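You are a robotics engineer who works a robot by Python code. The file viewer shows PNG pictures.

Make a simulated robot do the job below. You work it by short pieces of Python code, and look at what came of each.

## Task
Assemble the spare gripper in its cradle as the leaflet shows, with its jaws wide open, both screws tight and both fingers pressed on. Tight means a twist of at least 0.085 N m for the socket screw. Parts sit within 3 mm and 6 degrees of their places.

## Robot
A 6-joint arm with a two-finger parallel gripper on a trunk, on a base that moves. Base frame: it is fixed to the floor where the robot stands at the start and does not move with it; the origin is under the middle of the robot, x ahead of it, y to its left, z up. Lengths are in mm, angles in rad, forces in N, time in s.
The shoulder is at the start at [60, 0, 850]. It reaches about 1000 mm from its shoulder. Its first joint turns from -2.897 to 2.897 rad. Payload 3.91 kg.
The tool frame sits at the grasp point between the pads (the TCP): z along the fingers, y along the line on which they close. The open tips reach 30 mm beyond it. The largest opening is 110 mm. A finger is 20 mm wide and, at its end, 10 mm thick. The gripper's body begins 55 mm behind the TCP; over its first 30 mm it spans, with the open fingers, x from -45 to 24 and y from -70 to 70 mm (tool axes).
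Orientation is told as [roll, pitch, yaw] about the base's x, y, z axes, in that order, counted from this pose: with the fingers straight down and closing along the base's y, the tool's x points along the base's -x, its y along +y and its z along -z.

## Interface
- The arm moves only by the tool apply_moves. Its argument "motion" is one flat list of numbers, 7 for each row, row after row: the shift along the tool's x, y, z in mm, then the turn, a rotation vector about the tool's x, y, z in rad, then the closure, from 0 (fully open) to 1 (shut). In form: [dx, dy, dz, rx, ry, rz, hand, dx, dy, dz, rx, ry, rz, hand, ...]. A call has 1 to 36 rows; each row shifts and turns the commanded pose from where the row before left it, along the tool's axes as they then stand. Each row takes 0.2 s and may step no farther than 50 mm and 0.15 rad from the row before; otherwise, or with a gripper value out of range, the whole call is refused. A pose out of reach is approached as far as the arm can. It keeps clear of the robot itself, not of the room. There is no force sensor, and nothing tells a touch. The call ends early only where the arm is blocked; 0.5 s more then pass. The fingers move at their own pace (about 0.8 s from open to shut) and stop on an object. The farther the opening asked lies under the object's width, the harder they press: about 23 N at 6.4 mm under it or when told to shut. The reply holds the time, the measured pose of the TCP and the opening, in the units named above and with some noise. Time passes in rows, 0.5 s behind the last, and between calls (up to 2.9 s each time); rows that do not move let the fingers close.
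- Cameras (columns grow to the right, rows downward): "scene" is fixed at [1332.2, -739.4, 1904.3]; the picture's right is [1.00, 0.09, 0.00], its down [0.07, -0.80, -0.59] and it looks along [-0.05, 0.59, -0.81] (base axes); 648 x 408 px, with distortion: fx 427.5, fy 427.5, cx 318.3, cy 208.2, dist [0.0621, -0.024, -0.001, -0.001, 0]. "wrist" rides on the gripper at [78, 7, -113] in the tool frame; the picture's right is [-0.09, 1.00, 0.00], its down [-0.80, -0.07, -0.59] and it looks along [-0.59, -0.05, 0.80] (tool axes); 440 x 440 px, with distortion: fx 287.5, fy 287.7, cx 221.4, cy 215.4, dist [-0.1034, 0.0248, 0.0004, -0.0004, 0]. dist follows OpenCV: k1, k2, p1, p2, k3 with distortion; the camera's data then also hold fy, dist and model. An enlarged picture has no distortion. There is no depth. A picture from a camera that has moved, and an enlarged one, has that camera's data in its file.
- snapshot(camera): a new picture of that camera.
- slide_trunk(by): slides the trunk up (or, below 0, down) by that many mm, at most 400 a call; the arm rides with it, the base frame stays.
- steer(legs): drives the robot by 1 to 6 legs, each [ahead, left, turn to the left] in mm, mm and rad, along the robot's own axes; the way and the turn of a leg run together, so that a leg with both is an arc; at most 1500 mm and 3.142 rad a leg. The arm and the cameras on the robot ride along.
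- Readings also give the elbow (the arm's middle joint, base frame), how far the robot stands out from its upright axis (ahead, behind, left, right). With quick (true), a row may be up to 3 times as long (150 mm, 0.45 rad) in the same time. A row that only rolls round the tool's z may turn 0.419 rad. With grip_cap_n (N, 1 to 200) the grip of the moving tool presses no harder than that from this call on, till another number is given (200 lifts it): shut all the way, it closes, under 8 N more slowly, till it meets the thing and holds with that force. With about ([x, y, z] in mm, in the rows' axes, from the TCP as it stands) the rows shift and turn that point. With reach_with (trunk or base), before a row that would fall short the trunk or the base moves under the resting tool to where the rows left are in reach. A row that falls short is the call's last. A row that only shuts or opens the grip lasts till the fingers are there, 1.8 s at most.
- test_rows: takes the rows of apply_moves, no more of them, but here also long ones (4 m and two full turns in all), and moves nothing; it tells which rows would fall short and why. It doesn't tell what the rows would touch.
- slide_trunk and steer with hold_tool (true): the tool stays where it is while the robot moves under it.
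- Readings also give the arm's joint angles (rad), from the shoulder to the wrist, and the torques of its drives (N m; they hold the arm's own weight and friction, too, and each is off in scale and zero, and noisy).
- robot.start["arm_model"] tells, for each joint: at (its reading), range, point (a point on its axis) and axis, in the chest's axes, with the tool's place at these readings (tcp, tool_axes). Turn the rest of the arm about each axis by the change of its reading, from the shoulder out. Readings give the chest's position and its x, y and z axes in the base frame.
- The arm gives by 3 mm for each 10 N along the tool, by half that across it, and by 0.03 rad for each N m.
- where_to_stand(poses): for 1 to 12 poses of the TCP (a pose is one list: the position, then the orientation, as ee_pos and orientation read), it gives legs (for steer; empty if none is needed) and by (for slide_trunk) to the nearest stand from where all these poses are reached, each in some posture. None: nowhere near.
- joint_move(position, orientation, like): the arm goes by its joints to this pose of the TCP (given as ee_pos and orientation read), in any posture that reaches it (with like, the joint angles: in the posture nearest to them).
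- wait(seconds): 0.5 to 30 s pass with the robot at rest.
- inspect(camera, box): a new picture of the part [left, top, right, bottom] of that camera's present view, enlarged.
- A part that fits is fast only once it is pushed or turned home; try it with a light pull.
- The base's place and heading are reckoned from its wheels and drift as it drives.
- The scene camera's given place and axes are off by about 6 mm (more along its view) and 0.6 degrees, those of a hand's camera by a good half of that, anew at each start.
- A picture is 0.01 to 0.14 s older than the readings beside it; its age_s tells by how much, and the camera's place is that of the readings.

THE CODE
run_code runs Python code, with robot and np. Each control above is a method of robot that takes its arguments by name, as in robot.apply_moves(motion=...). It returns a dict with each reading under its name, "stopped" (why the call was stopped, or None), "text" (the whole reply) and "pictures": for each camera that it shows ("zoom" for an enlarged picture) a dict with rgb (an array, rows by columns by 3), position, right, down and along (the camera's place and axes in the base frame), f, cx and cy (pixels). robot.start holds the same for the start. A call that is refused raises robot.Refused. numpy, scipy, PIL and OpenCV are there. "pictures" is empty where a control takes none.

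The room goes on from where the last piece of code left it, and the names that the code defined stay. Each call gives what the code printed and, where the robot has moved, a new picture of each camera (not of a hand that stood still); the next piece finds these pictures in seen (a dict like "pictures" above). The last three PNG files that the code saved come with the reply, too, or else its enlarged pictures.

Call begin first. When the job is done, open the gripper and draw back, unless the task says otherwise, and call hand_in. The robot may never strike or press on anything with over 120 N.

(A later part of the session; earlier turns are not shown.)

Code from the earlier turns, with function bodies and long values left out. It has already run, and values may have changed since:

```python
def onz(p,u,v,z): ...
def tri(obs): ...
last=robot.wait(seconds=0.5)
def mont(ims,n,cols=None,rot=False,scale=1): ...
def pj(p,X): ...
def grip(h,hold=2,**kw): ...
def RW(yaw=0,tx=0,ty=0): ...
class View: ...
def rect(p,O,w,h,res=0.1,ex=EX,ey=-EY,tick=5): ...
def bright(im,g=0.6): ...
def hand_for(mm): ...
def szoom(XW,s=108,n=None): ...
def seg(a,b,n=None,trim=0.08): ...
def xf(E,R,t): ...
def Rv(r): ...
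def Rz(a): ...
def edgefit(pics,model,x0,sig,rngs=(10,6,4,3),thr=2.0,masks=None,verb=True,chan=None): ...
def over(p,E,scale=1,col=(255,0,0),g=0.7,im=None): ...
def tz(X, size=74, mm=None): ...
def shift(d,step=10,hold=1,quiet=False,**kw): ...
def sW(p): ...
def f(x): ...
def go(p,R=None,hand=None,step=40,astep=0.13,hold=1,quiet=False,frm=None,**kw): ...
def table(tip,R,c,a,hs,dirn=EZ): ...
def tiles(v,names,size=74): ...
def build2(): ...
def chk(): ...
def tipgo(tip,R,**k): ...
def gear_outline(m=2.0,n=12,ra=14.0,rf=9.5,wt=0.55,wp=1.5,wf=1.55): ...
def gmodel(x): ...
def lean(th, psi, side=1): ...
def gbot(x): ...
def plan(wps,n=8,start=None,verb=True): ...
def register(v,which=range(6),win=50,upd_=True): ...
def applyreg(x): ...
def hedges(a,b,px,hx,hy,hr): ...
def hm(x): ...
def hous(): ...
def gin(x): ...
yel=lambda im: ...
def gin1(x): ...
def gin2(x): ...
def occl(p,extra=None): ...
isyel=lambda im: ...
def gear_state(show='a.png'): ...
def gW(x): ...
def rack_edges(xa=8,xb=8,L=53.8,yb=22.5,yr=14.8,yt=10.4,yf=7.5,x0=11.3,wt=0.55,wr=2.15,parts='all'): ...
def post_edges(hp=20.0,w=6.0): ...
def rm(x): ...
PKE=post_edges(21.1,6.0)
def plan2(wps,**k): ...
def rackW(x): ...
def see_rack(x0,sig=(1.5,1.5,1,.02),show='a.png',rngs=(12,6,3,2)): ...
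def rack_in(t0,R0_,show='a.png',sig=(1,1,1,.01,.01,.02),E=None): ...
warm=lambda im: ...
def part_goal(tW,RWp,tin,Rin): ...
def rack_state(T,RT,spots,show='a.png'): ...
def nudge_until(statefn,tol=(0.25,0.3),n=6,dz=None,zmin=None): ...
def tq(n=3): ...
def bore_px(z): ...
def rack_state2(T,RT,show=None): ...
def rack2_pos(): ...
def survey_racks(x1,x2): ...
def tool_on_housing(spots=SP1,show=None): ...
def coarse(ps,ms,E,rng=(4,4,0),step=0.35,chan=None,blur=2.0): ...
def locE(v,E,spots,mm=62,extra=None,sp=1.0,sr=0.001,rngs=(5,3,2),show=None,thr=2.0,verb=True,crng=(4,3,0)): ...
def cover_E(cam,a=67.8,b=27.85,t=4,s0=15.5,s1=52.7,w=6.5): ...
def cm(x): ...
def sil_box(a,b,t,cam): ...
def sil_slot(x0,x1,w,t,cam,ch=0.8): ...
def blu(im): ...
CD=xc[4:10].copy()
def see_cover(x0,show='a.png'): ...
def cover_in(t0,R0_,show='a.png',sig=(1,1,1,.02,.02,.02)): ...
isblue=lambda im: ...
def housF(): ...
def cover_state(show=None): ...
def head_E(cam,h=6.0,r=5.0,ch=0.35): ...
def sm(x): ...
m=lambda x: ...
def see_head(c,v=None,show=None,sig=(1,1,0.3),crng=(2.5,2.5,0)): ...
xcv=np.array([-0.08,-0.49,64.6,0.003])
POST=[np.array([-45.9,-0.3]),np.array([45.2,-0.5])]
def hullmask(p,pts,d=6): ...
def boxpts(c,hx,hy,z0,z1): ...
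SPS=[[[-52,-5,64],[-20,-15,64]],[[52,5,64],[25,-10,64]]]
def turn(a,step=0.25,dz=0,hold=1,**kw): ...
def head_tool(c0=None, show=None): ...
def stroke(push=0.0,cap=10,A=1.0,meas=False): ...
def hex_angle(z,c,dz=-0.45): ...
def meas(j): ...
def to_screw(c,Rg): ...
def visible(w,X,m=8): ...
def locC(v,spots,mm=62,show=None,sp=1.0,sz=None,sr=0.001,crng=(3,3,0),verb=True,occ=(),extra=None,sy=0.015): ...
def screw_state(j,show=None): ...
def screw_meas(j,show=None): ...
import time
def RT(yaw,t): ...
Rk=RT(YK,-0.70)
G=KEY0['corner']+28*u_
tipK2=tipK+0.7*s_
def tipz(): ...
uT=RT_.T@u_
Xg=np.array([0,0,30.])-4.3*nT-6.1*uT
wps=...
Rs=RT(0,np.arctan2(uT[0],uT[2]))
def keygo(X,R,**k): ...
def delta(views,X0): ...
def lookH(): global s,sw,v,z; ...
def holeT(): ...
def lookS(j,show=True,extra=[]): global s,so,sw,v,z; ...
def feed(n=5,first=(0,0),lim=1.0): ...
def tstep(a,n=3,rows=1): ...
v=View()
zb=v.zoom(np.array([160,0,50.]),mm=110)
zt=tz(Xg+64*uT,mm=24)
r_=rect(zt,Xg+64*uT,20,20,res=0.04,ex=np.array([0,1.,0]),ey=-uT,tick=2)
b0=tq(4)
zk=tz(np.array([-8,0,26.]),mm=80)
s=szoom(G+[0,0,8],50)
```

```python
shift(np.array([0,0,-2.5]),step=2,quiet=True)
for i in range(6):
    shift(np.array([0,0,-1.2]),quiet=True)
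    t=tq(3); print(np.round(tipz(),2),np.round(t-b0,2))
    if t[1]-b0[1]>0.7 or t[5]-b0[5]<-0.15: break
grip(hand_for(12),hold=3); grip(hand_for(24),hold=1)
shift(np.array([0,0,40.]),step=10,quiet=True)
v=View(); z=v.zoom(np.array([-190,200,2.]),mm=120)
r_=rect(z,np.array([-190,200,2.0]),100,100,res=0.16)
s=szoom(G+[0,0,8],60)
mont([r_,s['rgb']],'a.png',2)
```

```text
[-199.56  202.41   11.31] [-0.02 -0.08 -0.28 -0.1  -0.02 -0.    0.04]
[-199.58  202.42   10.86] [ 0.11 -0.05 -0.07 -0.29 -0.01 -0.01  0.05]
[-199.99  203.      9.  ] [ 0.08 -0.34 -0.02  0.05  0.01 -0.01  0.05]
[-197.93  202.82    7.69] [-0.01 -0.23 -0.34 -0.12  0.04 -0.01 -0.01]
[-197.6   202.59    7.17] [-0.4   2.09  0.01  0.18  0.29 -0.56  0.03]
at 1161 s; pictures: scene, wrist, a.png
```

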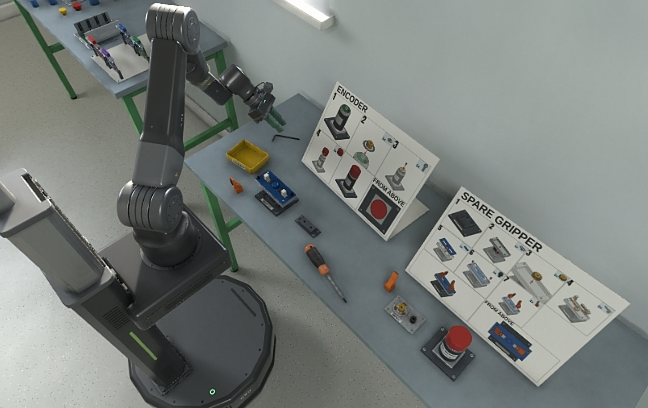

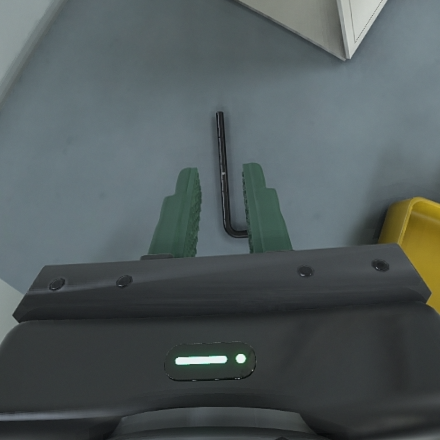

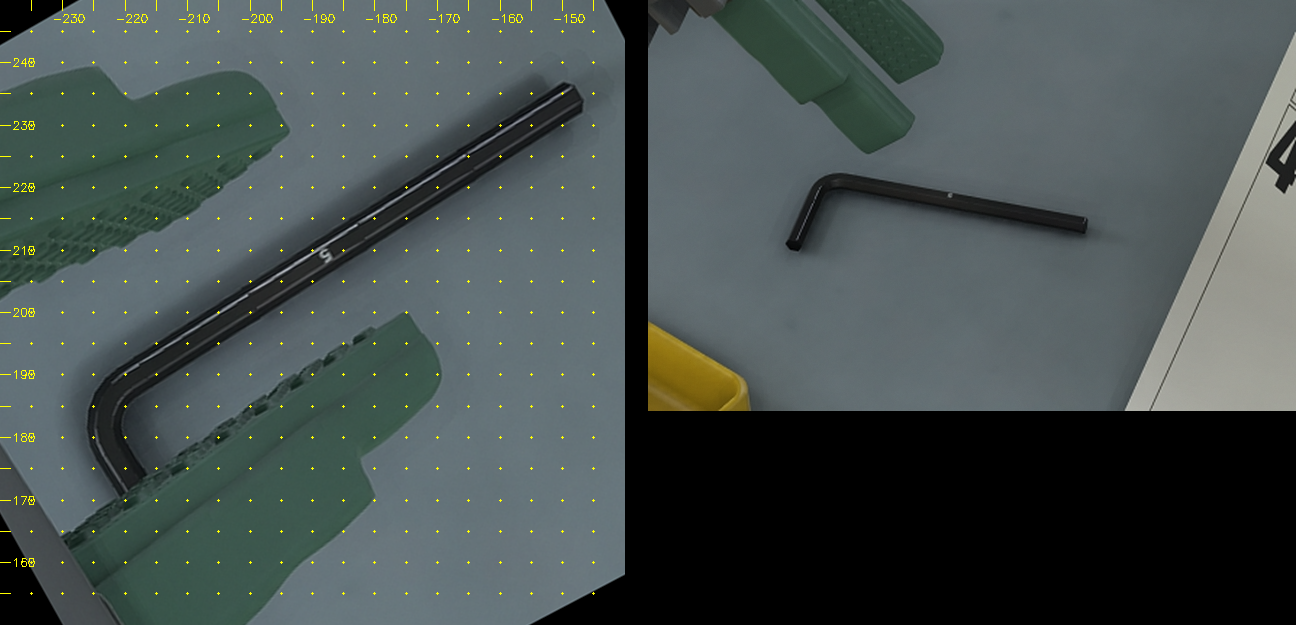

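```python
tipgo(np.array([-235,130,160.]),Rk,quiet=True,hold=0)
tipgo(np.array([-200,30,170.]),RW(1.1,0),quiet=True,hold=0,hand=hand_for(80))
tipgo(np.array([-130,-40,110.]),RW(0,0))
ims=[]
for box in ([425,262,480,305],[490,282,540,320],[478,310,545,368]):
    ims.append(robot.inspect(camera='scene',box=box)['pictures']['zoom']['rgb'])
vf=View(); z=vf.zoom(np.array([-130,-62,25.]),mm=80)
mont(ims+[z['rgb']],'a.png',2,scale=1.3)
```

```text
clear [('fing-L1', 184), ('body-L1', 251), ('fing-wall', 254), ('body-wall', 260), ('cam-L1', 263)] tq [0.4, -20.39, 0.18, -6.59, -0.79, 0.52, -0.27]
   clear [('fing-L1', 198), ('body-L1', 218), ('wrist-L1', 256), ('cam-L1', 293), ('body-wall', 328)] tq [-0.76, -14.01, 0.54, -7.42, -0.76, 0.13, -0.2]
t 1167.9 W [-130.01  -38.85  140.25] yaw,tilt [ 0.006 -0.005  0.002] open 79.6 q [-0.494, 0.44, 0.0, 2.039, 0.005, 0.667, 0.489]
   clear [('fing-L1', 213), ('body-L1', 232), ('wrist-L1', 259), ('cam-L1', 325), ('fore-L1', 339)] tq [-0.67, -11.54, 0.25, -5.14, -0.53, -0.09, -0.15]
at 1168 s; pictures: scene, wrist, a.png
```

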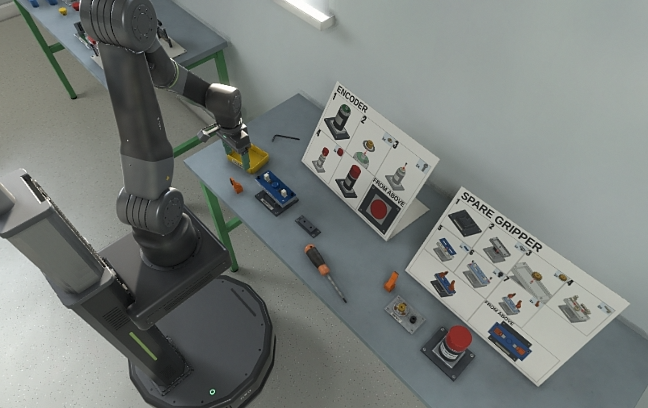

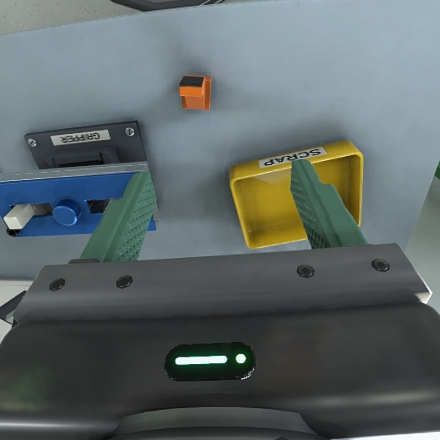

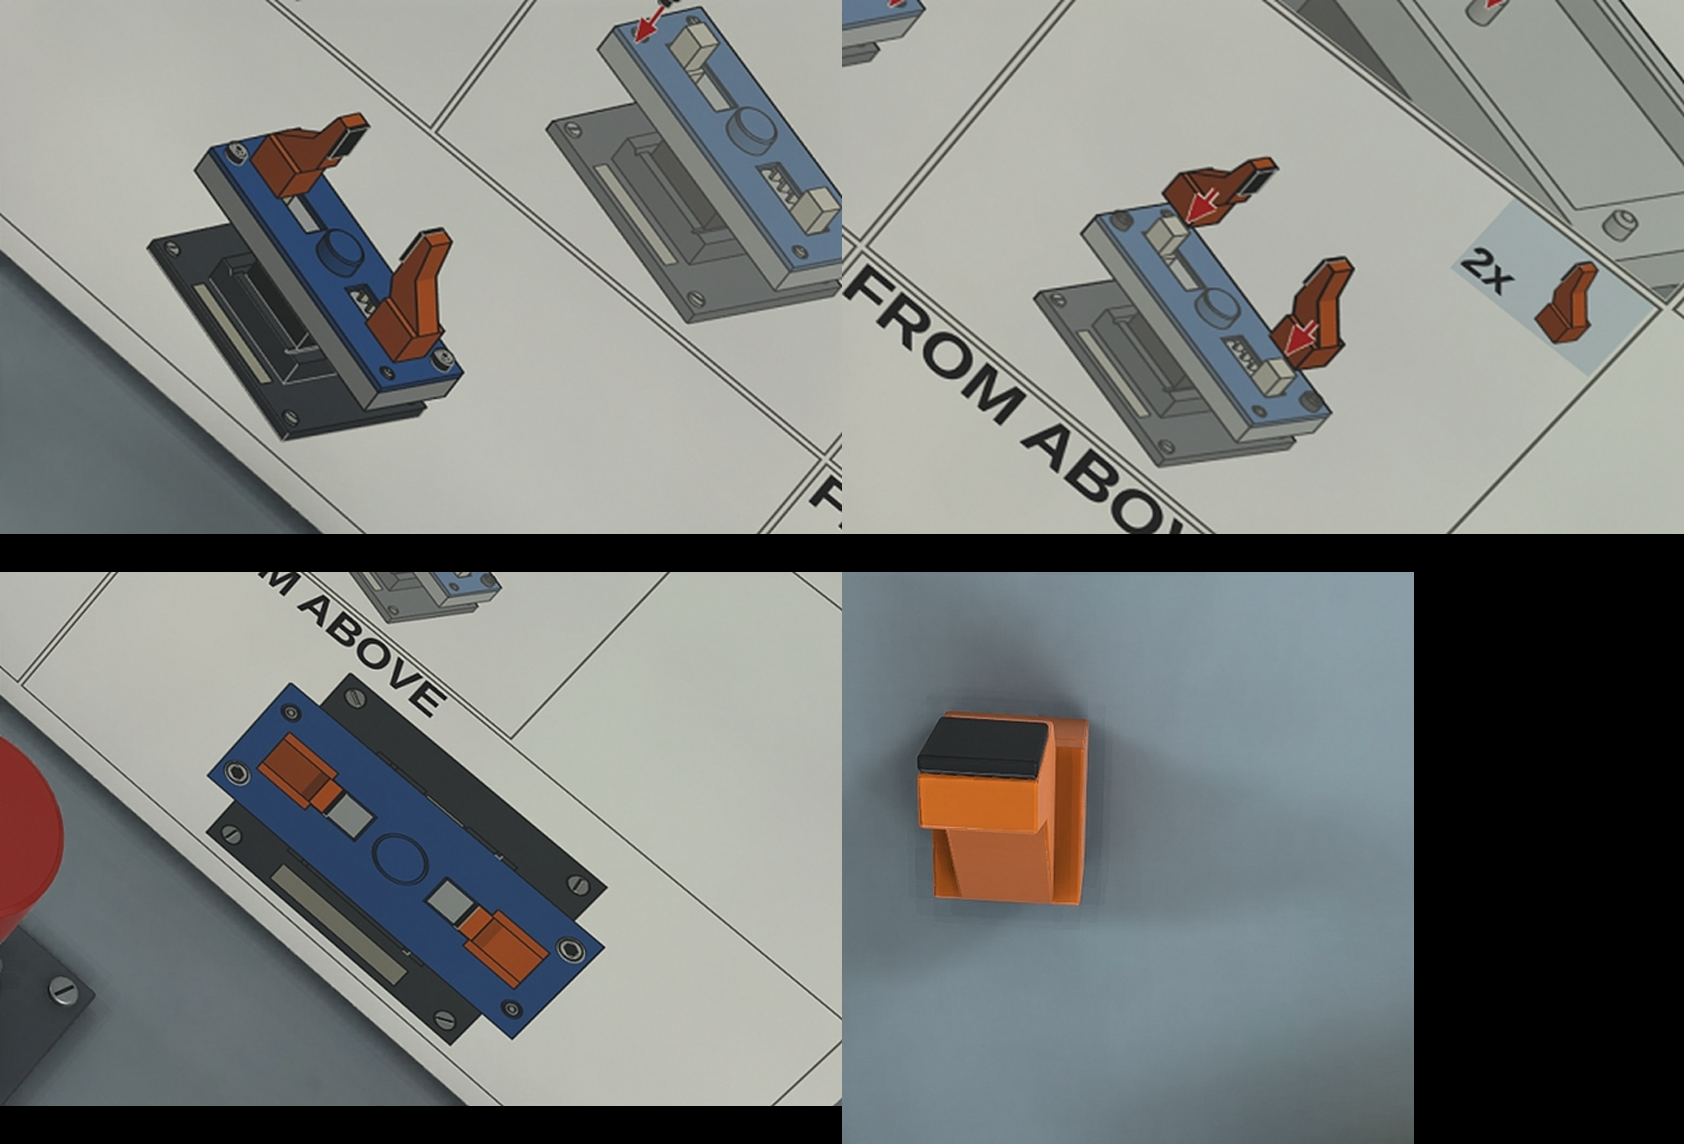

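```python
vf.loc([0,1,2,3]); zf1=vf.zoom(np.array([-121,-60,25.]),mm=60)
Rside=RT(-np.pi/2,0.55)
tipgo(np.array([-130,-50,130.]),RW(-np.pi/2,0),quiet=True,hold=0)
tipgo(np.array([-125,-60,85.]),Rside)
vf2=View().loc([0,1,2,3]); zf2=vf2.zoom(np.array([-121,-60,25.]),mm=70)
s=szoom(np.array([-121,-60,25.]),30); sf=sW(s)
mont([zf1['rgb'],zf2['rgb'],s['rgb']],'a.png',3,scale=1.3)
```

```text
loc [0, 1] shift [ 0.137 -0.919 -0.754] [-0.647 -0.26   1.443] rms 0.08
   clear [('fing-L1', 214), ('body-L1', 236), ('wrist-L1', 278), ('cam-L1', 315), ('fore-L1', 360)] tq [-0.02, -11.04, 0.23, -5.57, -0.49, 0.07, -0.19]
t 1172.5 W [-140.89  -59.25  112.47] yaw,tilt [-1.573 -0.003 -0.553] open 79.6 q [-0.794, 0.653, 0.0, 2.047, -0.478, 0.916, 2.758]
   clear [('fing-L1', 203), ('body-L1', 233), ('wrist-L1', 277), ('cam-L1', 311), ('fore-L1', 378)] tq [0.39, -15.5, 0.2, -2.97, -0.38, 0.38, -0.23]
loc [1, 3] shift [-1.382 -0.749 -1.15 ] [ 0.298  1.073 -0.628] rms 0.05
at 1172 s; pictures: scene, wrist
```

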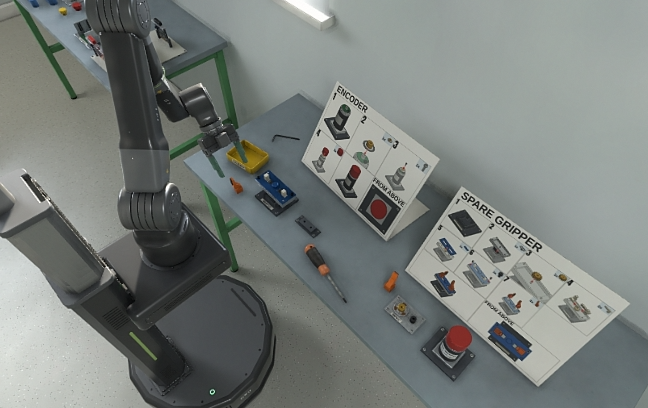

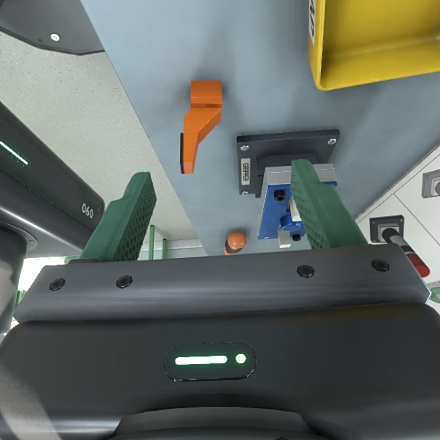

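```python
_cnt=[0]
def show(ims,cols=None,scale=1):
    _cnt[0]+=1
    mont(ims,'p%03d.png'%_cnt[0],cols or len(ims),scale=scale)
show([zf1['rgb'],zf2['rgb'],s['rgb']],3,1.3)
```

```text
at 1172 s; pictures: none, as the robot has not moved
```

```python
import os,glob
print(os.getcwd()); print([(f,os.path.getsize(f),time.time()-os.path.getmtime(f)) for f in sorted(glob.glob('*.png'),key=os.path.getmtime)[-5:]])
from PIL import Image
im=Image.open('p001.png'); print(im.size)
```

```text
/workdir/runs/start0
[('c.png', 478857, 3767.518144607544), ('b.png', 540098, 176.53801727294922), ('a.png', 942756, 22.298020362854004), ('p001.png', 942756, 10.490027904510498)]
(2526, 572)
at 1172 s; pictures: none, as the robot has not moved
```

```python
def show(ims,cols=None,scale=1):
    cols=cols or len(ims); w=max(i.shape[1] for i in ims)*cols
    mont(ims,'a.png',cols,scale=min(scale,1960/w))
show([zf1['rgb'],zf2['rgb'],s['rgb']],2,1.5)
```

```text
at 1172 s; pictures: a.png
```

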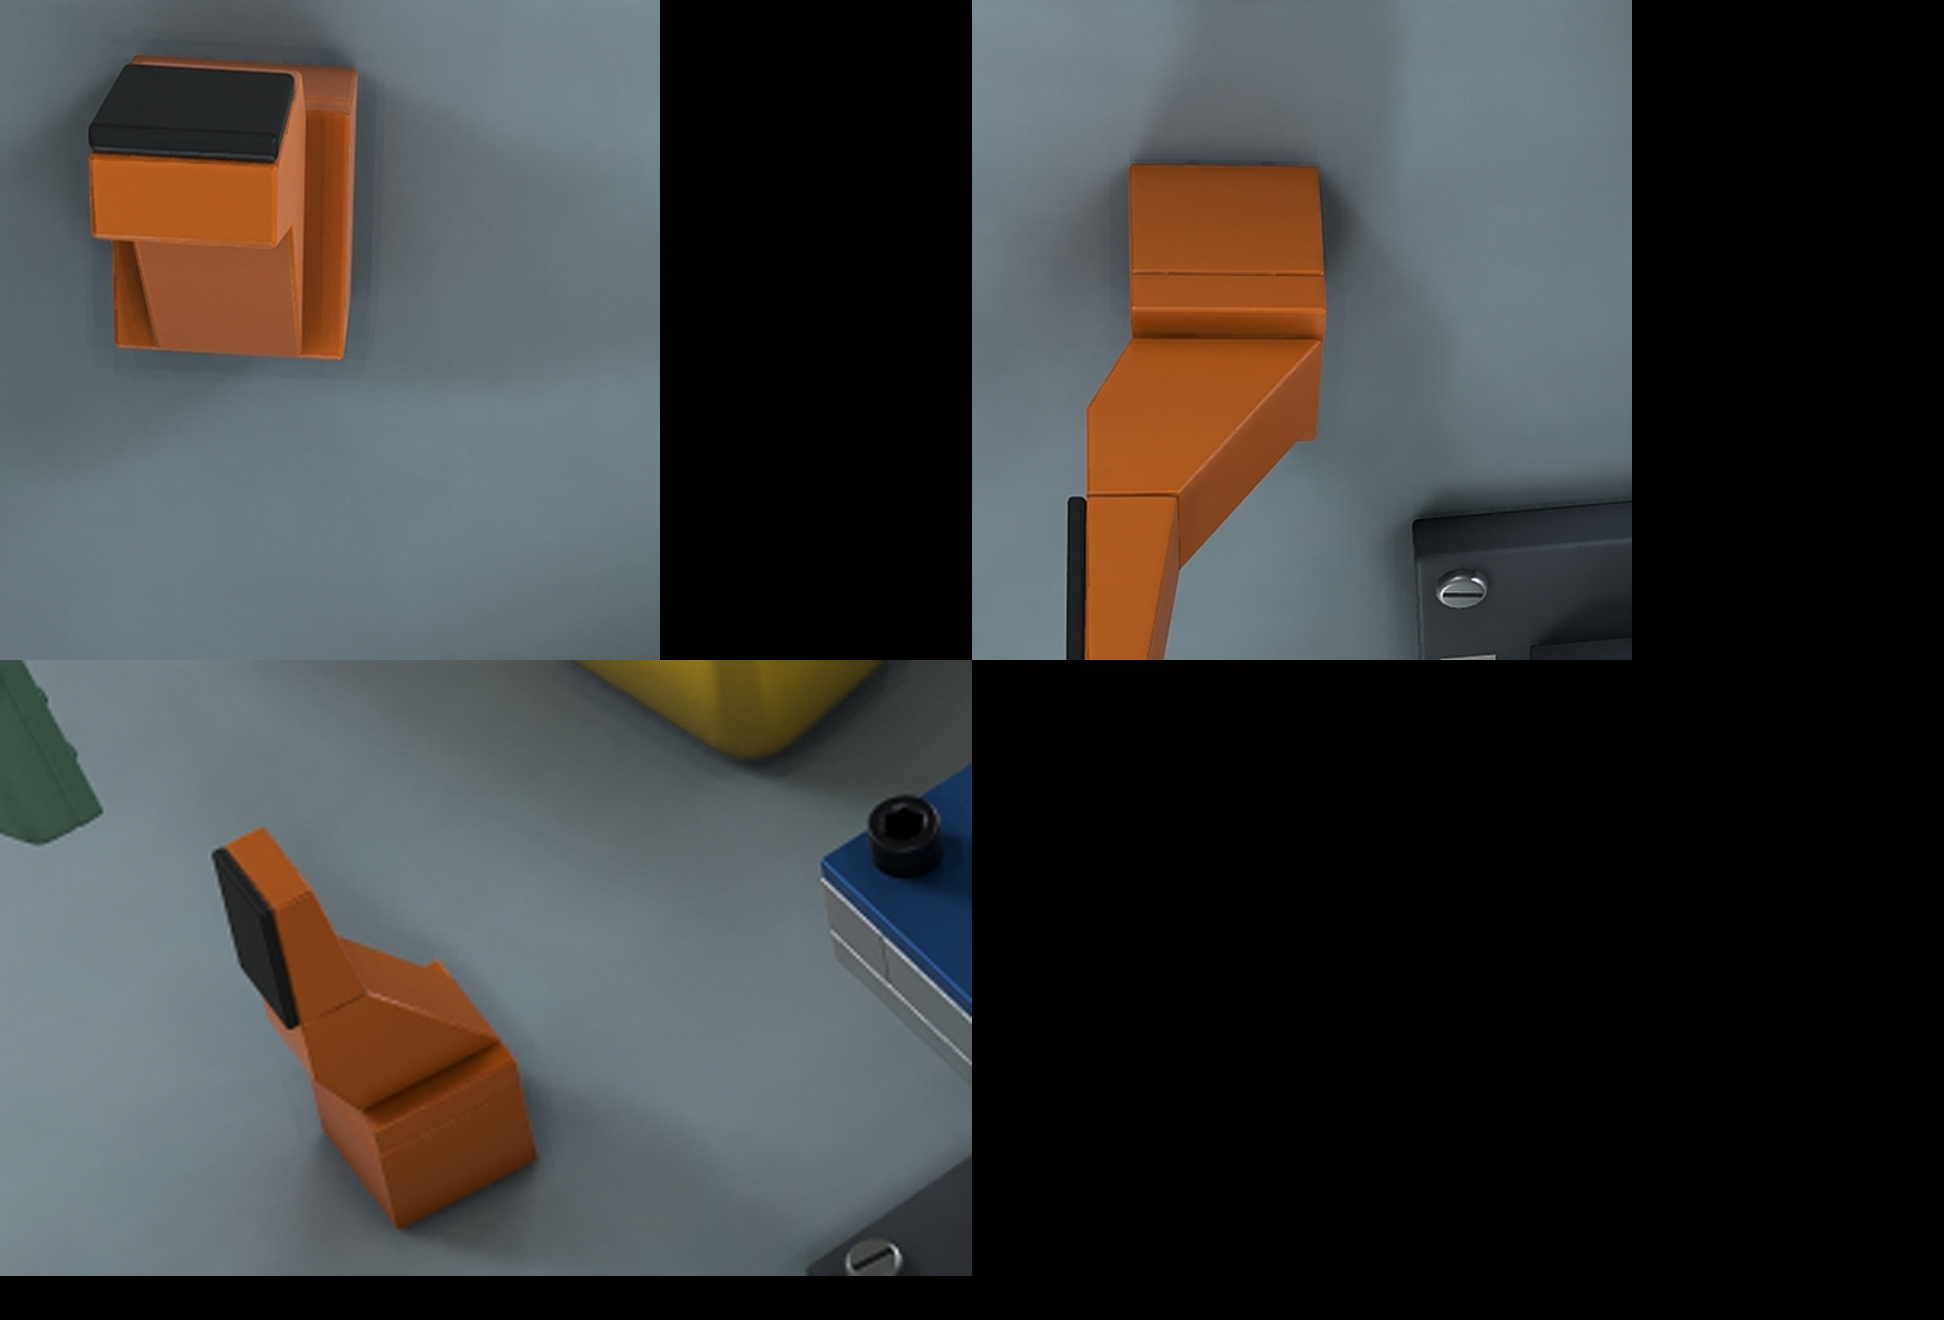

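```python
A=lambda u,v:(zf1,u/1.5,v/1.5); B=lambda u,v:(zf2,(u-972)/1.5,v/1.5); S=lambda u,v:(sf,u/1.5,(v-660)/1.5)
for n,o in [('bot -x front',[A(357,70),B(1130,165)]),('top -x front',[A(349,115),B(1133,308)]),('top -x back',[A(344,359),B(1326,310)]),('top -x back S',[A(344,359),B(1326,310),S(439,962)]),('top +x back',[A(116,346),B(1316,439)]),('top +x back S',[A(116,346),B(1316,439),S(515,1057)]),
 ('blade -x front',[A(277,165),S(227,846)]),('blade -x back',[A(277,246),S(264,827)]),('blade +x back',[A(94,237),S(310,890)]),('blade +x front',[A(91,155),S(273,909)])]:
    print(n,tri(o))
for u,v_ in [(1130,165),(1318,167)]: print(onz(*B(u,v_),-0.5))
for u,v_ in [(357,70),(134,56)]: print(onz(*A(u,v_),-0.5))
for u,v_ in [(402,1227),(537,1158)]: print(onz(*S(u,v_),-0.5))
```

```text
bot -x front (array([-124.758,  -78.519,    0.746]), [0.16, 0.16])
top -x front (array([-124.608,  -78.377,   21.835]), [0.23, 0.23])
top -x back (array([-121.886,  -57.041,   22.131]), [0.19, 0.19])
top -x back S (array([-121.455,  -56.94 ,   21.405]), [0.45, 0.31, 0.29])
top +x back (array([-100.132,  -59.919,   21.623]), [0.19, 0.19])
top +x back S (array([-100.197,  -59.841,   21.767]), [0.29, 0.1, 0.2])
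blade -x front (array([-121.23 ,  -83.628,   66.688]), [0.31, 0.31])
blade -x back (array([-120.548,  -78.029,   66.721]), [0.24, 0.24])
blade +x back (array([-106.968,  -80.15 ,   67.454]), [0.06, 0.06])
blade +x front (array([-107.682,  -85.734,   67.388]), [0.16, 0.16])
[-123.558  -78.576   -0.5  ]
[-120.635  -56.844   -0.5  ]
[-124.757  -78.459   -0.5  ]
[-103.034  -81.51    -0.5  ]
[-103.429  -80.414   -0.5  ]
[-100.577  -59.559   -0.5  ]
at 1172 s; pictures: none, as the robot has not moved
```

```python
fa=np.deg2rad(-97.7); fx_=np.array([np.cos(fa),np.sin(fa),0]); fy_=np.array([-fx_[1],fx_[0],0]); F1=np.array([-112.2,-69.1,-0.5])
zf2b=vf2.zoom(F1+[0,0,38],mm=95)
r1=rect(zf2b,F1-7*fy_+[0,0,35],50,80,res=0.1,ex=fx_,ey=np.array([0,0,-1.]))
r2=rect(zf2b,F1-11*fy_+[0,0,35],50,80,res=0.1,ex=fx_,ey=np.array([0,0,-1.]))
print(fy_); show([r1,r2])
```

```text
[ 0.991 -0.134  0.   ]
at 1172 s; pictures: a.png
```

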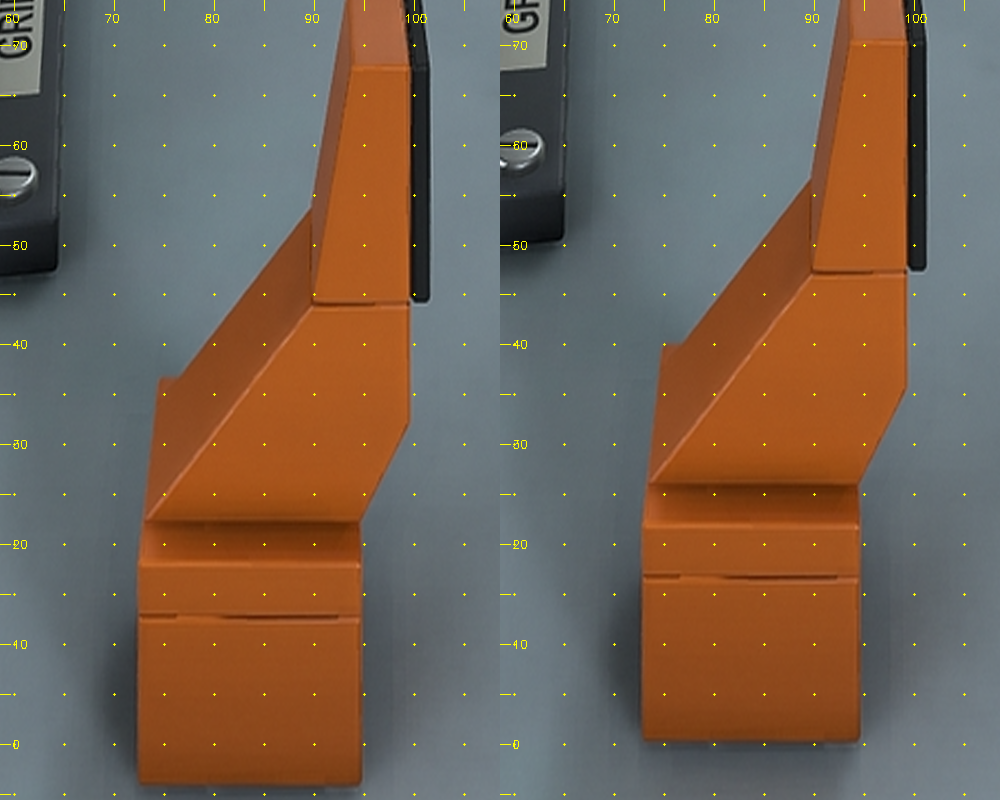

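```python
e=seg(np.array([0,0,0.]),np.array([10,0,0.])); print(type(e), np.array(e).shape if not isinstance(e,(tuple,list)) else [np.array(a).shape for a in e])
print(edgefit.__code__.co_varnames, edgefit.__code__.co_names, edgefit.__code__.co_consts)
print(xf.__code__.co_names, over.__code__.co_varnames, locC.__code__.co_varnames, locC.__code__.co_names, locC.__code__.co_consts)
print(SPS, POST, type(PKE), np.array(PKE).shape if not isinstance(PKE,(list,tuple)) else len(PKE))
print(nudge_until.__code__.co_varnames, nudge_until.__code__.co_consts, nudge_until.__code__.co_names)
```

```text
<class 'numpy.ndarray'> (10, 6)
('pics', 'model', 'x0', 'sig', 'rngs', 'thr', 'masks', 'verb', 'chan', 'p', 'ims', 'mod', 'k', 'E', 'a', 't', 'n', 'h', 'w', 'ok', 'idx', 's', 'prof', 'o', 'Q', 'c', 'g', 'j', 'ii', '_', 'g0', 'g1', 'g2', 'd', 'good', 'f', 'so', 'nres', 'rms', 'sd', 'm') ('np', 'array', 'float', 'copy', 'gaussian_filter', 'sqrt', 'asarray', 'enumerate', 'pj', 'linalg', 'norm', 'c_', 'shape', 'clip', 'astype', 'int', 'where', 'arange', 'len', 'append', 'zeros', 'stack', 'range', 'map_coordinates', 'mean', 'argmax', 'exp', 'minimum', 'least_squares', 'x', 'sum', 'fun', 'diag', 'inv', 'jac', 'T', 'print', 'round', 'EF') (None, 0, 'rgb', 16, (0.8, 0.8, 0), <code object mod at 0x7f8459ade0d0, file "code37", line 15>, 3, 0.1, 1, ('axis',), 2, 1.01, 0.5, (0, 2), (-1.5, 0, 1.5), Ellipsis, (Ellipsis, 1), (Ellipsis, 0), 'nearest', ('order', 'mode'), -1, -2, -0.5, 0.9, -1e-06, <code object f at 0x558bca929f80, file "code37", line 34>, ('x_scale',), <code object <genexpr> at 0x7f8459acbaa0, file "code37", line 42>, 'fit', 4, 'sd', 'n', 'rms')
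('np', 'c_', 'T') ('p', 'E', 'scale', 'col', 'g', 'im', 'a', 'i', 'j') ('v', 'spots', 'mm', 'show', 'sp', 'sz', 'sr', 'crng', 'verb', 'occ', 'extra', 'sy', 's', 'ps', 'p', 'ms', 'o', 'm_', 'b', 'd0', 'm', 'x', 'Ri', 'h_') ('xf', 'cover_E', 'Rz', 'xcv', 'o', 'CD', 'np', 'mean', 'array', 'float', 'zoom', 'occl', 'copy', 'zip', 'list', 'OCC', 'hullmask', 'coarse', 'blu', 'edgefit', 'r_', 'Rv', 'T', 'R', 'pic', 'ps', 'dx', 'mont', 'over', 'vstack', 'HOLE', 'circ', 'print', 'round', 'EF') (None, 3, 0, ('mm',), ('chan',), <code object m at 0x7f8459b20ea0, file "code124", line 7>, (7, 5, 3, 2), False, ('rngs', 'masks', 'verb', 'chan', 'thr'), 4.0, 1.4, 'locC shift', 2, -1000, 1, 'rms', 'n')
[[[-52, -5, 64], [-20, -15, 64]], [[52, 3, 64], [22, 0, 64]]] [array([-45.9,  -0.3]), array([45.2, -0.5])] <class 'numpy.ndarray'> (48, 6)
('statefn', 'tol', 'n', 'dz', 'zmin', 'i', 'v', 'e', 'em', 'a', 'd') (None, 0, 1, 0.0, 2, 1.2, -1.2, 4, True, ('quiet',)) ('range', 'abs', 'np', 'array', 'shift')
at 1172 s; pictures: none, as the robot has not moved
```

```python
from scipy.spatial import ConvexHull
def prism(prof,w): return np.array([[x,y,z] for x,z in prof for y in (-w,w)],float)
FP=[([(-11,0),(11,0),(11,22),(-11,22)],11),([(-10.7,22),(11,22),(16,32),(16,44),(6.3,44)],7),([(6.3,44),(16,44),(16,68),(10,68)],7),([(16,44.3),(18,44.3),(18,68),(16,68)],6.8)]
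FH=[ConvexHull(prism(*a)).equations for a in FP]
def pedges(prof,w,skip=()):
    E=[]
    n=len(prof)
    for i in range(n):
        (x0,z0),(x1,z1)=prof[i],prof[(i+1)%n]
        if ('s',i) not in skip:
            for y in (-w,w): E.append(seg(np.array([x0,y,z0],float),np.array([x1,y,z1],float)))
        if ('c',i) not in skip: E.append(seg(np.array([x0,-w,z0],float),np.array([x0,w,z0],float)))
    return E
FE=np.vstack(pedges(*FP[0])+pedges(*FP[1],skip=[('s',0),('s',3),('c',0),('c',1),('c',3),('c',4)])+pedges(*FP[2],skip=[('s',0),('c',0),('c',1),('s',1),('c',2)])+pedges(*FP[3],skip=[('s',0),('s',2),('c',0)]))
def visible(E,cam,hulls):
    P=E[:,:3]; D=cam-P; ok=np.ones(len(P),bool)
    for H in hulls:
        num=-(P@H[:,:3].T+H[:,3]+0.12); den=D@H[:,:3].T
        with np.errstate(divide='ignore',invalid='ignore'): t=num/den
        t0=np.max(np.where(den<0,t,-1e9),1); t1=np.min(np.where(den>0,t,1e9),1)
        ok&=~((t1>np.maximum(t0,0))&(t0<1))
    return ok
def FR(x): return Rz(x[3])@Rv(np.array([x[4],x[5],0.]))
def fitF(p,x0,sig,mask=None,rngs=(10,6,4,3),extra_h=(),verb=True):
    R0=FR(x0); ok=visible(FE,R0.T@(np.array(p['position'])-x0[:3]),FH+list(extra_h)); E=FE[ok]
    m=lambda x: xf(E,FR(x),x[:3])
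    x=edgefit([p],m,x0,sig,rngs=rngs,masks=None if mask is None else [mask],verb=verb)
    return x,m(x)
x0=np.r_[F1,fa,0,0]
xa,Ea=fitF(zf1,x0,[2,2,0.01,0.1,1e-4,1e-4]); xb,Eb=fitF(zf2b,x0,[2,2,0.01,0.1,1e-4,1e-4])
show([over(zf1,Ea,scale=2),over(zf2b,Eb,scale=2)])
```

```text
fit [-112.331  -69.317   -0.501   -1.707   -0.       0.   ] sd [0.013 0.015 0.01  0.001 0.    0.   ] n [369] rms 0.58
fit [-111.429  -69.338   -0.501   -1.713   -0.      -0.   ] sd [0.041 0.021 0.01  0.003 0.    0.   ] n [340] rms 0.43
at 1172 s; pictures: a.png
```

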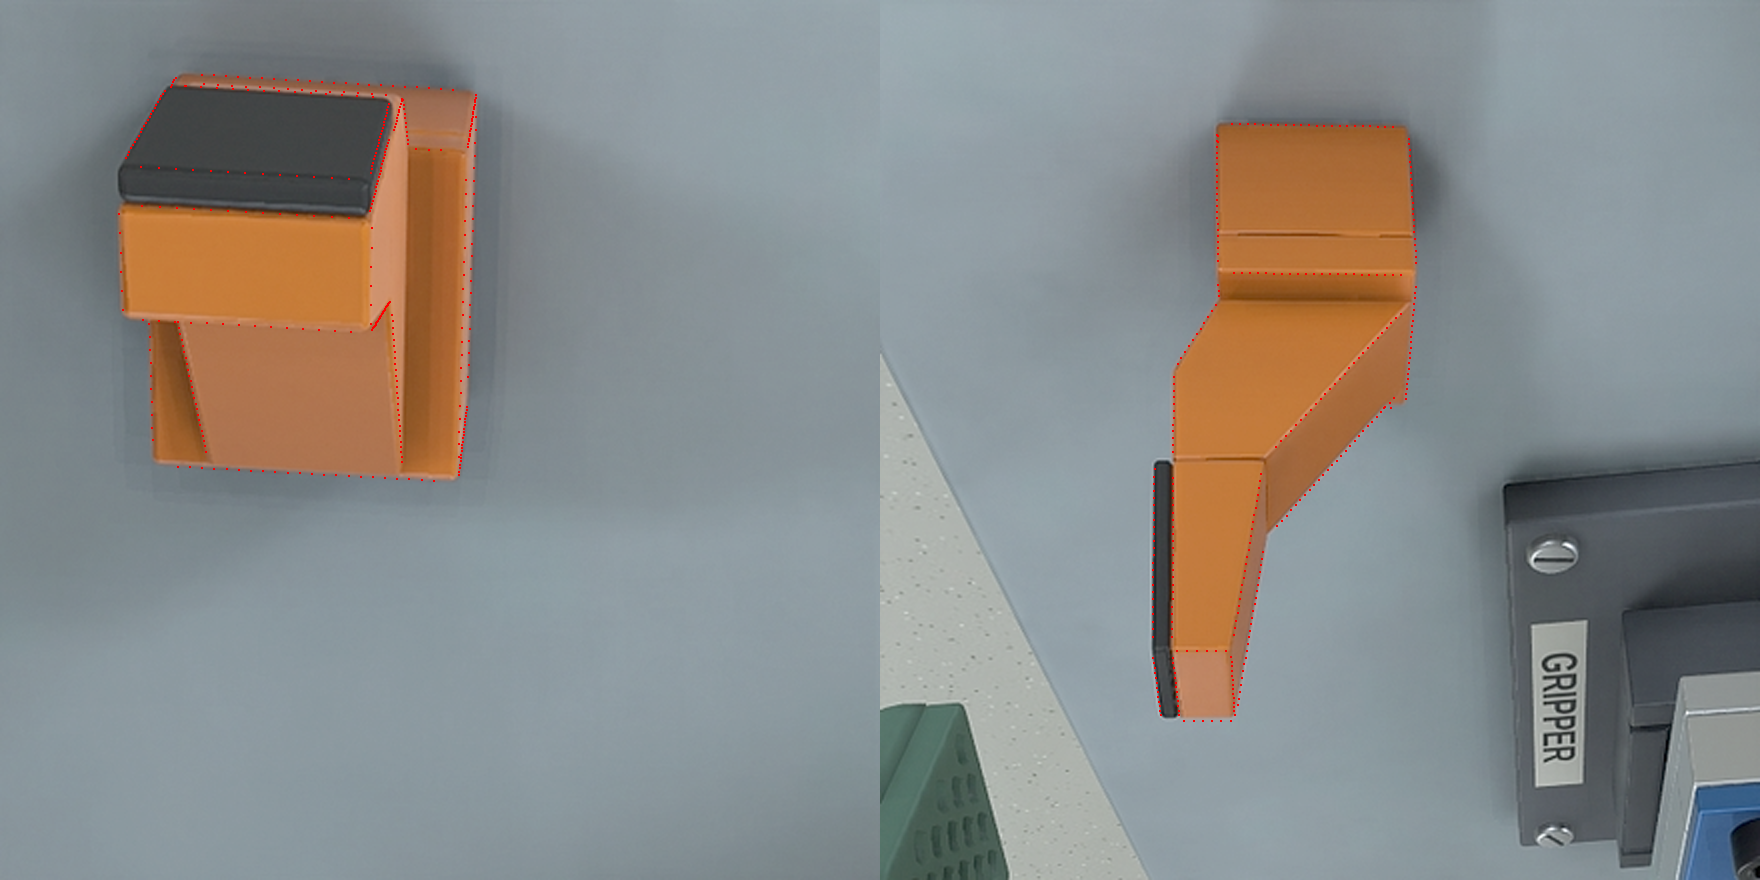

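```python
tipgo(np.array([-120,-45,135.]),RW(-1.0,0),quiet=True,hold=0)
tipgo(np.array([0,35,125.]),RW(0,0))
vc=View().loc([0,1,2,3])
zc=vc.zoom(np.array([0,0,66.]),mm=150)
zl=vc.zoom(np.array([-50,-3,70.]),mm=62); zr=vc.zoom(np.array([50,0,70.]),mm=62)
print(xcv, CD, [ (k,type(globals()[k])) for k in ['o','OCC','blu','cover_E']], PKE[:3], np.array(PKE)[:,:3].min(0), np.array(PKE)[:,:3].max(0))
show([zc['rgb'],zl['rgb'],zr['rgb']],3,1.45)
```

```text
clear [('fing-L1', 216), ('body-L1', 237), ('wrist-L1', 275), ('cam-L1', 328), ('fore-L1', 354)] tq [-0.64, -10.52, 0.16, -6.08, -0.65, 0.08, -0.18]
t 1176.3 W [  4.72  34.16 157.89] yaw,tilt [-0.002  0.004 -0.001] open 79.6 q [-0.068, 0.492, 0.0, 1.862, 0.0, 0.785, 0.075]
   clear [('fing-L1', 151), ('body-L1', 169), ('wrist-L1', 196), ('fore-L1', 249), ('cam-L1', 263)] tq [-1.0, -14.66, -0.09, -5.93, -0.66, -0.06, -0.2]
Traceback (most recent call last):
  File "code185", line 3, in <module>
    vc=View().loc([0,1,2,3])
  File "code29", line 33, in loc
    if not visible(s.pic(),LW[i]): continue
           ~~~~~~~^^^^^^^^^^^^^^^
TypeError: visible() missing 1 required positional argument: 'hulls'
at 1176 s; pictures: scene, wrist
```

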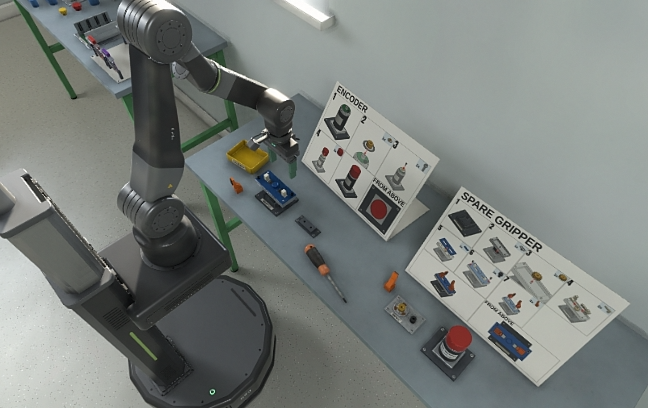

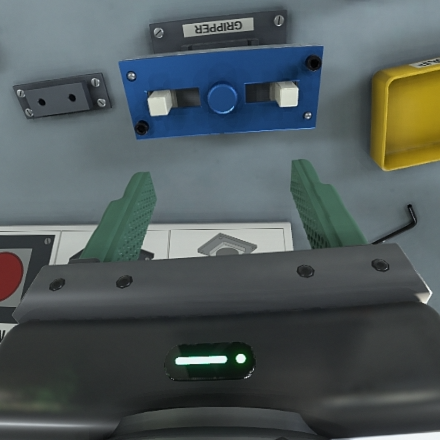

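```python
vis_edges=visible
def fitF(p,x0,sig,mask=None,rngs=(10,6,4,3),extra_h=(),verb=True):
    R0=FR(x0); ok=vis_edges(FE,R0.T@(np.array(p['position'])-x0[:3]),FH+list(extra_h)); E=FE[ok]
    m=lambda x: xf(E,FR(x),x[:3])
    x=edgefit([p],m,x0,sig,rngs=rngs,masks=None if mask is None else [mask],verb=verb)
    return x,m(x)
import types,dis
mine=set('A B S L C G s z v e d T off ang delta show feed prism FE FP FH FR H0 HS KT RT PS Rs Rg Rk q0 T6 x0 xa xb so sw tipz visible pedges LOG b0 u_ s_ a_ p_ R_ r_ t p n o fa im ims box F1 Y0 Y1 TG Ps wps res crop'.split())
def gl(code):
    out={i.argval for i in dis.get_instructions(code) if i.opname=='LOAD_GLOBAL'}
    for c in code.co_consts:
        if isinstance(c,types.CodeType): out|=gl(c)
    return out
fs=[(k,f) for k,f in list(globals().items()) if isinstance(f,types.FunctionType)]+[('View.'+k,f) for k,f in vars(View).items() if isinstance(f,types.FunctionType)]
for k,f in fs:
    fn=f.__code__.co_filename
    if fn.startswith('code') and int(fn[4:])<143:
        c=gl(f.__code__)&mine
        if c: print(k,fn,c)
print(tipz.__code__.co_filename, RT.__code__.co_filename)
m_=occl(View().pic()); print(m_.shape,m_.dtype,m_.mean(),m_[400,220],m_[50,220])
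```

```text
calview code24 {'visible'}
tz code37 {'S'}
build code45 {'FE', 'box'}
build2 code53 {'box'}
register code63 {'visible'}
gin2 code66 {'z'}
keygo code136 {'KT'}
lookH code140 {'z', 's', 'sw', 'H0', 'v'}
View.loc code29 {'visible'}
code132 code129
(440, 440) bool 0.49764979338842974 False True
at 1176 s; pictures: none, as the robot has not moved
```

```python
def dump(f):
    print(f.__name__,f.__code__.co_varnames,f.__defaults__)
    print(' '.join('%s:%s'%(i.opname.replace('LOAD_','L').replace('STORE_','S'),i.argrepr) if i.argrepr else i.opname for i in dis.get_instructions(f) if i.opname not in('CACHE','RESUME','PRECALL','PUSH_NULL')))
dump(tz); dump(View.loc); dump(View.zoom); dump(View.__init__); dump(View.pic)
```

```text
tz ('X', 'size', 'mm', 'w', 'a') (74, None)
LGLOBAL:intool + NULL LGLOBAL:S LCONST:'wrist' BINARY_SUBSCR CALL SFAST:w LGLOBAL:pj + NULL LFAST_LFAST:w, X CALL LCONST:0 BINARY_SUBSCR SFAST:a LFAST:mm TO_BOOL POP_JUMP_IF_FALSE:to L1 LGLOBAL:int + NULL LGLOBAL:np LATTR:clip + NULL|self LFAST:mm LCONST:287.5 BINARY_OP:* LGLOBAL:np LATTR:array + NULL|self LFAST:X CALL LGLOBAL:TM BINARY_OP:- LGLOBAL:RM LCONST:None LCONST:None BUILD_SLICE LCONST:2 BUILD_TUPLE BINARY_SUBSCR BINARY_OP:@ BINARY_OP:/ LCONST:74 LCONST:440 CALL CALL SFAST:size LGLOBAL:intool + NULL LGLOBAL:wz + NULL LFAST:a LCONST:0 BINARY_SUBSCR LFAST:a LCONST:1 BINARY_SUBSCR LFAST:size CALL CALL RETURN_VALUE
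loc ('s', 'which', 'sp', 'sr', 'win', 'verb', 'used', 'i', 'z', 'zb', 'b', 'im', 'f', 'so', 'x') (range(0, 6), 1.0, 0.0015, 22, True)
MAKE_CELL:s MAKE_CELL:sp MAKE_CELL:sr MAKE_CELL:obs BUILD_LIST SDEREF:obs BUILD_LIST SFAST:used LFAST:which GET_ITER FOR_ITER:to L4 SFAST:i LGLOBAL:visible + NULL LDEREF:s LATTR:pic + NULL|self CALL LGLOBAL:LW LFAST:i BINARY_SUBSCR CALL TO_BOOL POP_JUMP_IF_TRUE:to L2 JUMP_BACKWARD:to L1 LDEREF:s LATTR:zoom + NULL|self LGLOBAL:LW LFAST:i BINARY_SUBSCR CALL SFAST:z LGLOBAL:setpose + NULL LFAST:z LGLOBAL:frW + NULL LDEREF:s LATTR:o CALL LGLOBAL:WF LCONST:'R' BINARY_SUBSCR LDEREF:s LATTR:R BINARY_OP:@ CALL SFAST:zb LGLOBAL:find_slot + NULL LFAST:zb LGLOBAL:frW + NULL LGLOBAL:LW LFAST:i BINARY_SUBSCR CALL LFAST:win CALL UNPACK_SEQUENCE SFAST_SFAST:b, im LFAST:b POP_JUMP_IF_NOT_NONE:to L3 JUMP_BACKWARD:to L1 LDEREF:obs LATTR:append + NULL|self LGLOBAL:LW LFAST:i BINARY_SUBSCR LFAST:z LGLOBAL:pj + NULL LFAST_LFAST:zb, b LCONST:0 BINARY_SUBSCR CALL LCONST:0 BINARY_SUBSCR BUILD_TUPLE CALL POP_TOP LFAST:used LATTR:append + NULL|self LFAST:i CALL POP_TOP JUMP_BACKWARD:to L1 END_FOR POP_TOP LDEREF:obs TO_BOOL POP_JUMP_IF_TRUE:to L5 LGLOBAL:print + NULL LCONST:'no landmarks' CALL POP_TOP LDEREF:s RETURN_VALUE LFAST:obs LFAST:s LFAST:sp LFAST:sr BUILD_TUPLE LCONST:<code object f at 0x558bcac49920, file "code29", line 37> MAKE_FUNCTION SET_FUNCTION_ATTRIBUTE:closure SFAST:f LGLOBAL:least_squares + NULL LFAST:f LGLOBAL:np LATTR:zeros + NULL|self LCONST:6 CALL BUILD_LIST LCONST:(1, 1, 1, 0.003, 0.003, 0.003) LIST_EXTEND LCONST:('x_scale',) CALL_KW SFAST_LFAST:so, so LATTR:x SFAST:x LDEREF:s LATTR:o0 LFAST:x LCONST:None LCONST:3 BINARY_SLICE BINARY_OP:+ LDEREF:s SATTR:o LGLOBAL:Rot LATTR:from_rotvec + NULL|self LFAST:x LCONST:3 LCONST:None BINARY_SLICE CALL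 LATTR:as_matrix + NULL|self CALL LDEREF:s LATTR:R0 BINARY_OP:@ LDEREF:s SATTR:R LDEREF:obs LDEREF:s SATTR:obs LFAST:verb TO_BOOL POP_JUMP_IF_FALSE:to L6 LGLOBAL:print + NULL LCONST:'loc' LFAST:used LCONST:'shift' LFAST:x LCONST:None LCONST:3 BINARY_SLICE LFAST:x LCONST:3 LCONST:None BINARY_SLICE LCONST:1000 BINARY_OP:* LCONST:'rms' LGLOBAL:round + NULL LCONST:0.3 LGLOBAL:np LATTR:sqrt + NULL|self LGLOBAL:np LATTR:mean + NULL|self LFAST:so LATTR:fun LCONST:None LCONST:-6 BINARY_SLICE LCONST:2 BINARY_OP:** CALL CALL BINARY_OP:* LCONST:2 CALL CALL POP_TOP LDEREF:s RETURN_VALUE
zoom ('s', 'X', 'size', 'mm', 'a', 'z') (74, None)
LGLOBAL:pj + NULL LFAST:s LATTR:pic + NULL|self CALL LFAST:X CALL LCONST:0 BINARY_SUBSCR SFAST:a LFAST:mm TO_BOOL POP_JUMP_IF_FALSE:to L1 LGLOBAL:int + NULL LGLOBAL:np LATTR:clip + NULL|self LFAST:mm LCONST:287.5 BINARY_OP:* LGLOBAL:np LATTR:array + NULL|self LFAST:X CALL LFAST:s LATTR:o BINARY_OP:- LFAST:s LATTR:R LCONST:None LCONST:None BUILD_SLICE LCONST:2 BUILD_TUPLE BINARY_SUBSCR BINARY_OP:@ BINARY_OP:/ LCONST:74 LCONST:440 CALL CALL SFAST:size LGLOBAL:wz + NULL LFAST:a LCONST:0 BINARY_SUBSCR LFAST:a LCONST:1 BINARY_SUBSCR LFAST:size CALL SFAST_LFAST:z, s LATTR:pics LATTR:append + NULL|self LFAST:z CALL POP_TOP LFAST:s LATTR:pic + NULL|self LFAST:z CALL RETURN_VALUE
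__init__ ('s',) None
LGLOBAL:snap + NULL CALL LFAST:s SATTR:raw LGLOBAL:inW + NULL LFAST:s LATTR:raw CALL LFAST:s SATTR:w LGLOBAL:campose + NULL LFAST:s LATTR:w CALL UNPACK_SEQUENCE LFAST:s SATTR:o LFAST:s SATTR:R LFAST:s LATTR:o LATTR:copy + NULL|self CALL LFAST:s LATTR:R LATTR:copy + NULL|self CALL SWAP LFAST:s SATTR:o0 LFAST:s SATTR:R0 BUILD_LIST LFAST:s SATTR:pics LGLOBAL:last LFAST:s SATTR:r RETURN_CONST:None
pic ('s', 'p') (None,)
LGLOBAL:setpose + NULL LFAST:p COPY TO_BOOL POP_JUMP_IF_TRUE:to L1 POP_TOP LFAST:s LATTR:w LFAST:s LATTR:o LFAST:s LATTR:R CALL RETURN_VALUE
at 1176 s; pictures: none, as the robot has not moved
```

```python
S=robot.start['pictures']
def visible(p,X):
    a=pj(p,X)[0]
    if (np.array(X)-p['position'])@p['along']<20: return False
    if not (14<a[0]<426 and 14<a[1]<426): return False
    return bool(occl(p)[int(a[1]),int(a[0])])
vc=View().loc([0,1,2,3,4,5])
zc=vc.zoom(np.array([0,0,66.]),mm=150)
zl=vc.zoom(np.array([-50,-3,70.]),mm=62); zr=vc.zoom(np.array([50,0,70.]),mm=62)
print(xcv, CD, [ (k,type(globals()[k])) for k in ['OCC','blu','cover_E']], np.array(PKE)[:,:3].min(0), np.array(PKE)[:,:3].max(0)); dump(cover_E); dump(blu)
show([zc['rgb'],zl['rgb'],zr['rgb']],3,1.45)
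```

```text
loc [0, 1, 4, 5] shift [-0.518 -1.14  -1.334] [-0.807  0.573  1.998] rms 0.1
[-0.08  -0.49  64.6    0.003] [67.787 27.956  3.504 16.067 52.647  6.451] [('OCC', <class 'list'>), ('blu', <class 'function'>), ('cover_E', <class 'function'>)] [-6.  -6.  21.1] [ 6.   6.  21.1]
cover_E ('cam', 'a', 'b', 't', 's0', 's1', 'w') (67.8, 27.85, 4, 15.5, 52.7, 6.5)
LGLOBAL:np LATTR:vstack + NULL|self LGLOBAL:sil_box + NULL LFAST_LFAST:a, b LFAST_LFAST:t, cam CALL LGLOBAL:sil_slot + NULL LFAST_LFAST:s0, s1 LFAST_LFAST:w, t LFAST:cam CALL LGLOBAL:sil_slot + NULL LFAST:s1 UNARY_NEGATIVE LFAST:s0 UNARY_NEGATIVE LFAST_LFAST:w, t LFAST:cam CALL BUILD_LIST CALL RETURN_VALUE
blu ('im',) None
LGLOBAL:np LATTR:asarray + NULL|self LFAST:im LGLOBAL:float CALL SFAST:im LCONST:200 LFAST:im LCONST:(Ellipsis, 2) BINARY_SUBSCR LFAST:im LCONST:(Ellipsis, 0) BINARY_SUBSCR BINARY_OP:- BINARY_OP:* LFAST:im LCONST:(Ellipsis, 2) BINARY_SUBSCR LFAST:im LCONST:(Ellipsis, 0) BINARY_SUBSCR BINARY_OP:+ LCONST:6 BINARY_OP:+ BINARY_OP:/ LCONST:(Ellipsis, None) BINARY_SUBSCR RETURN_VALUE
at 1176 s; pictures: a.png
```

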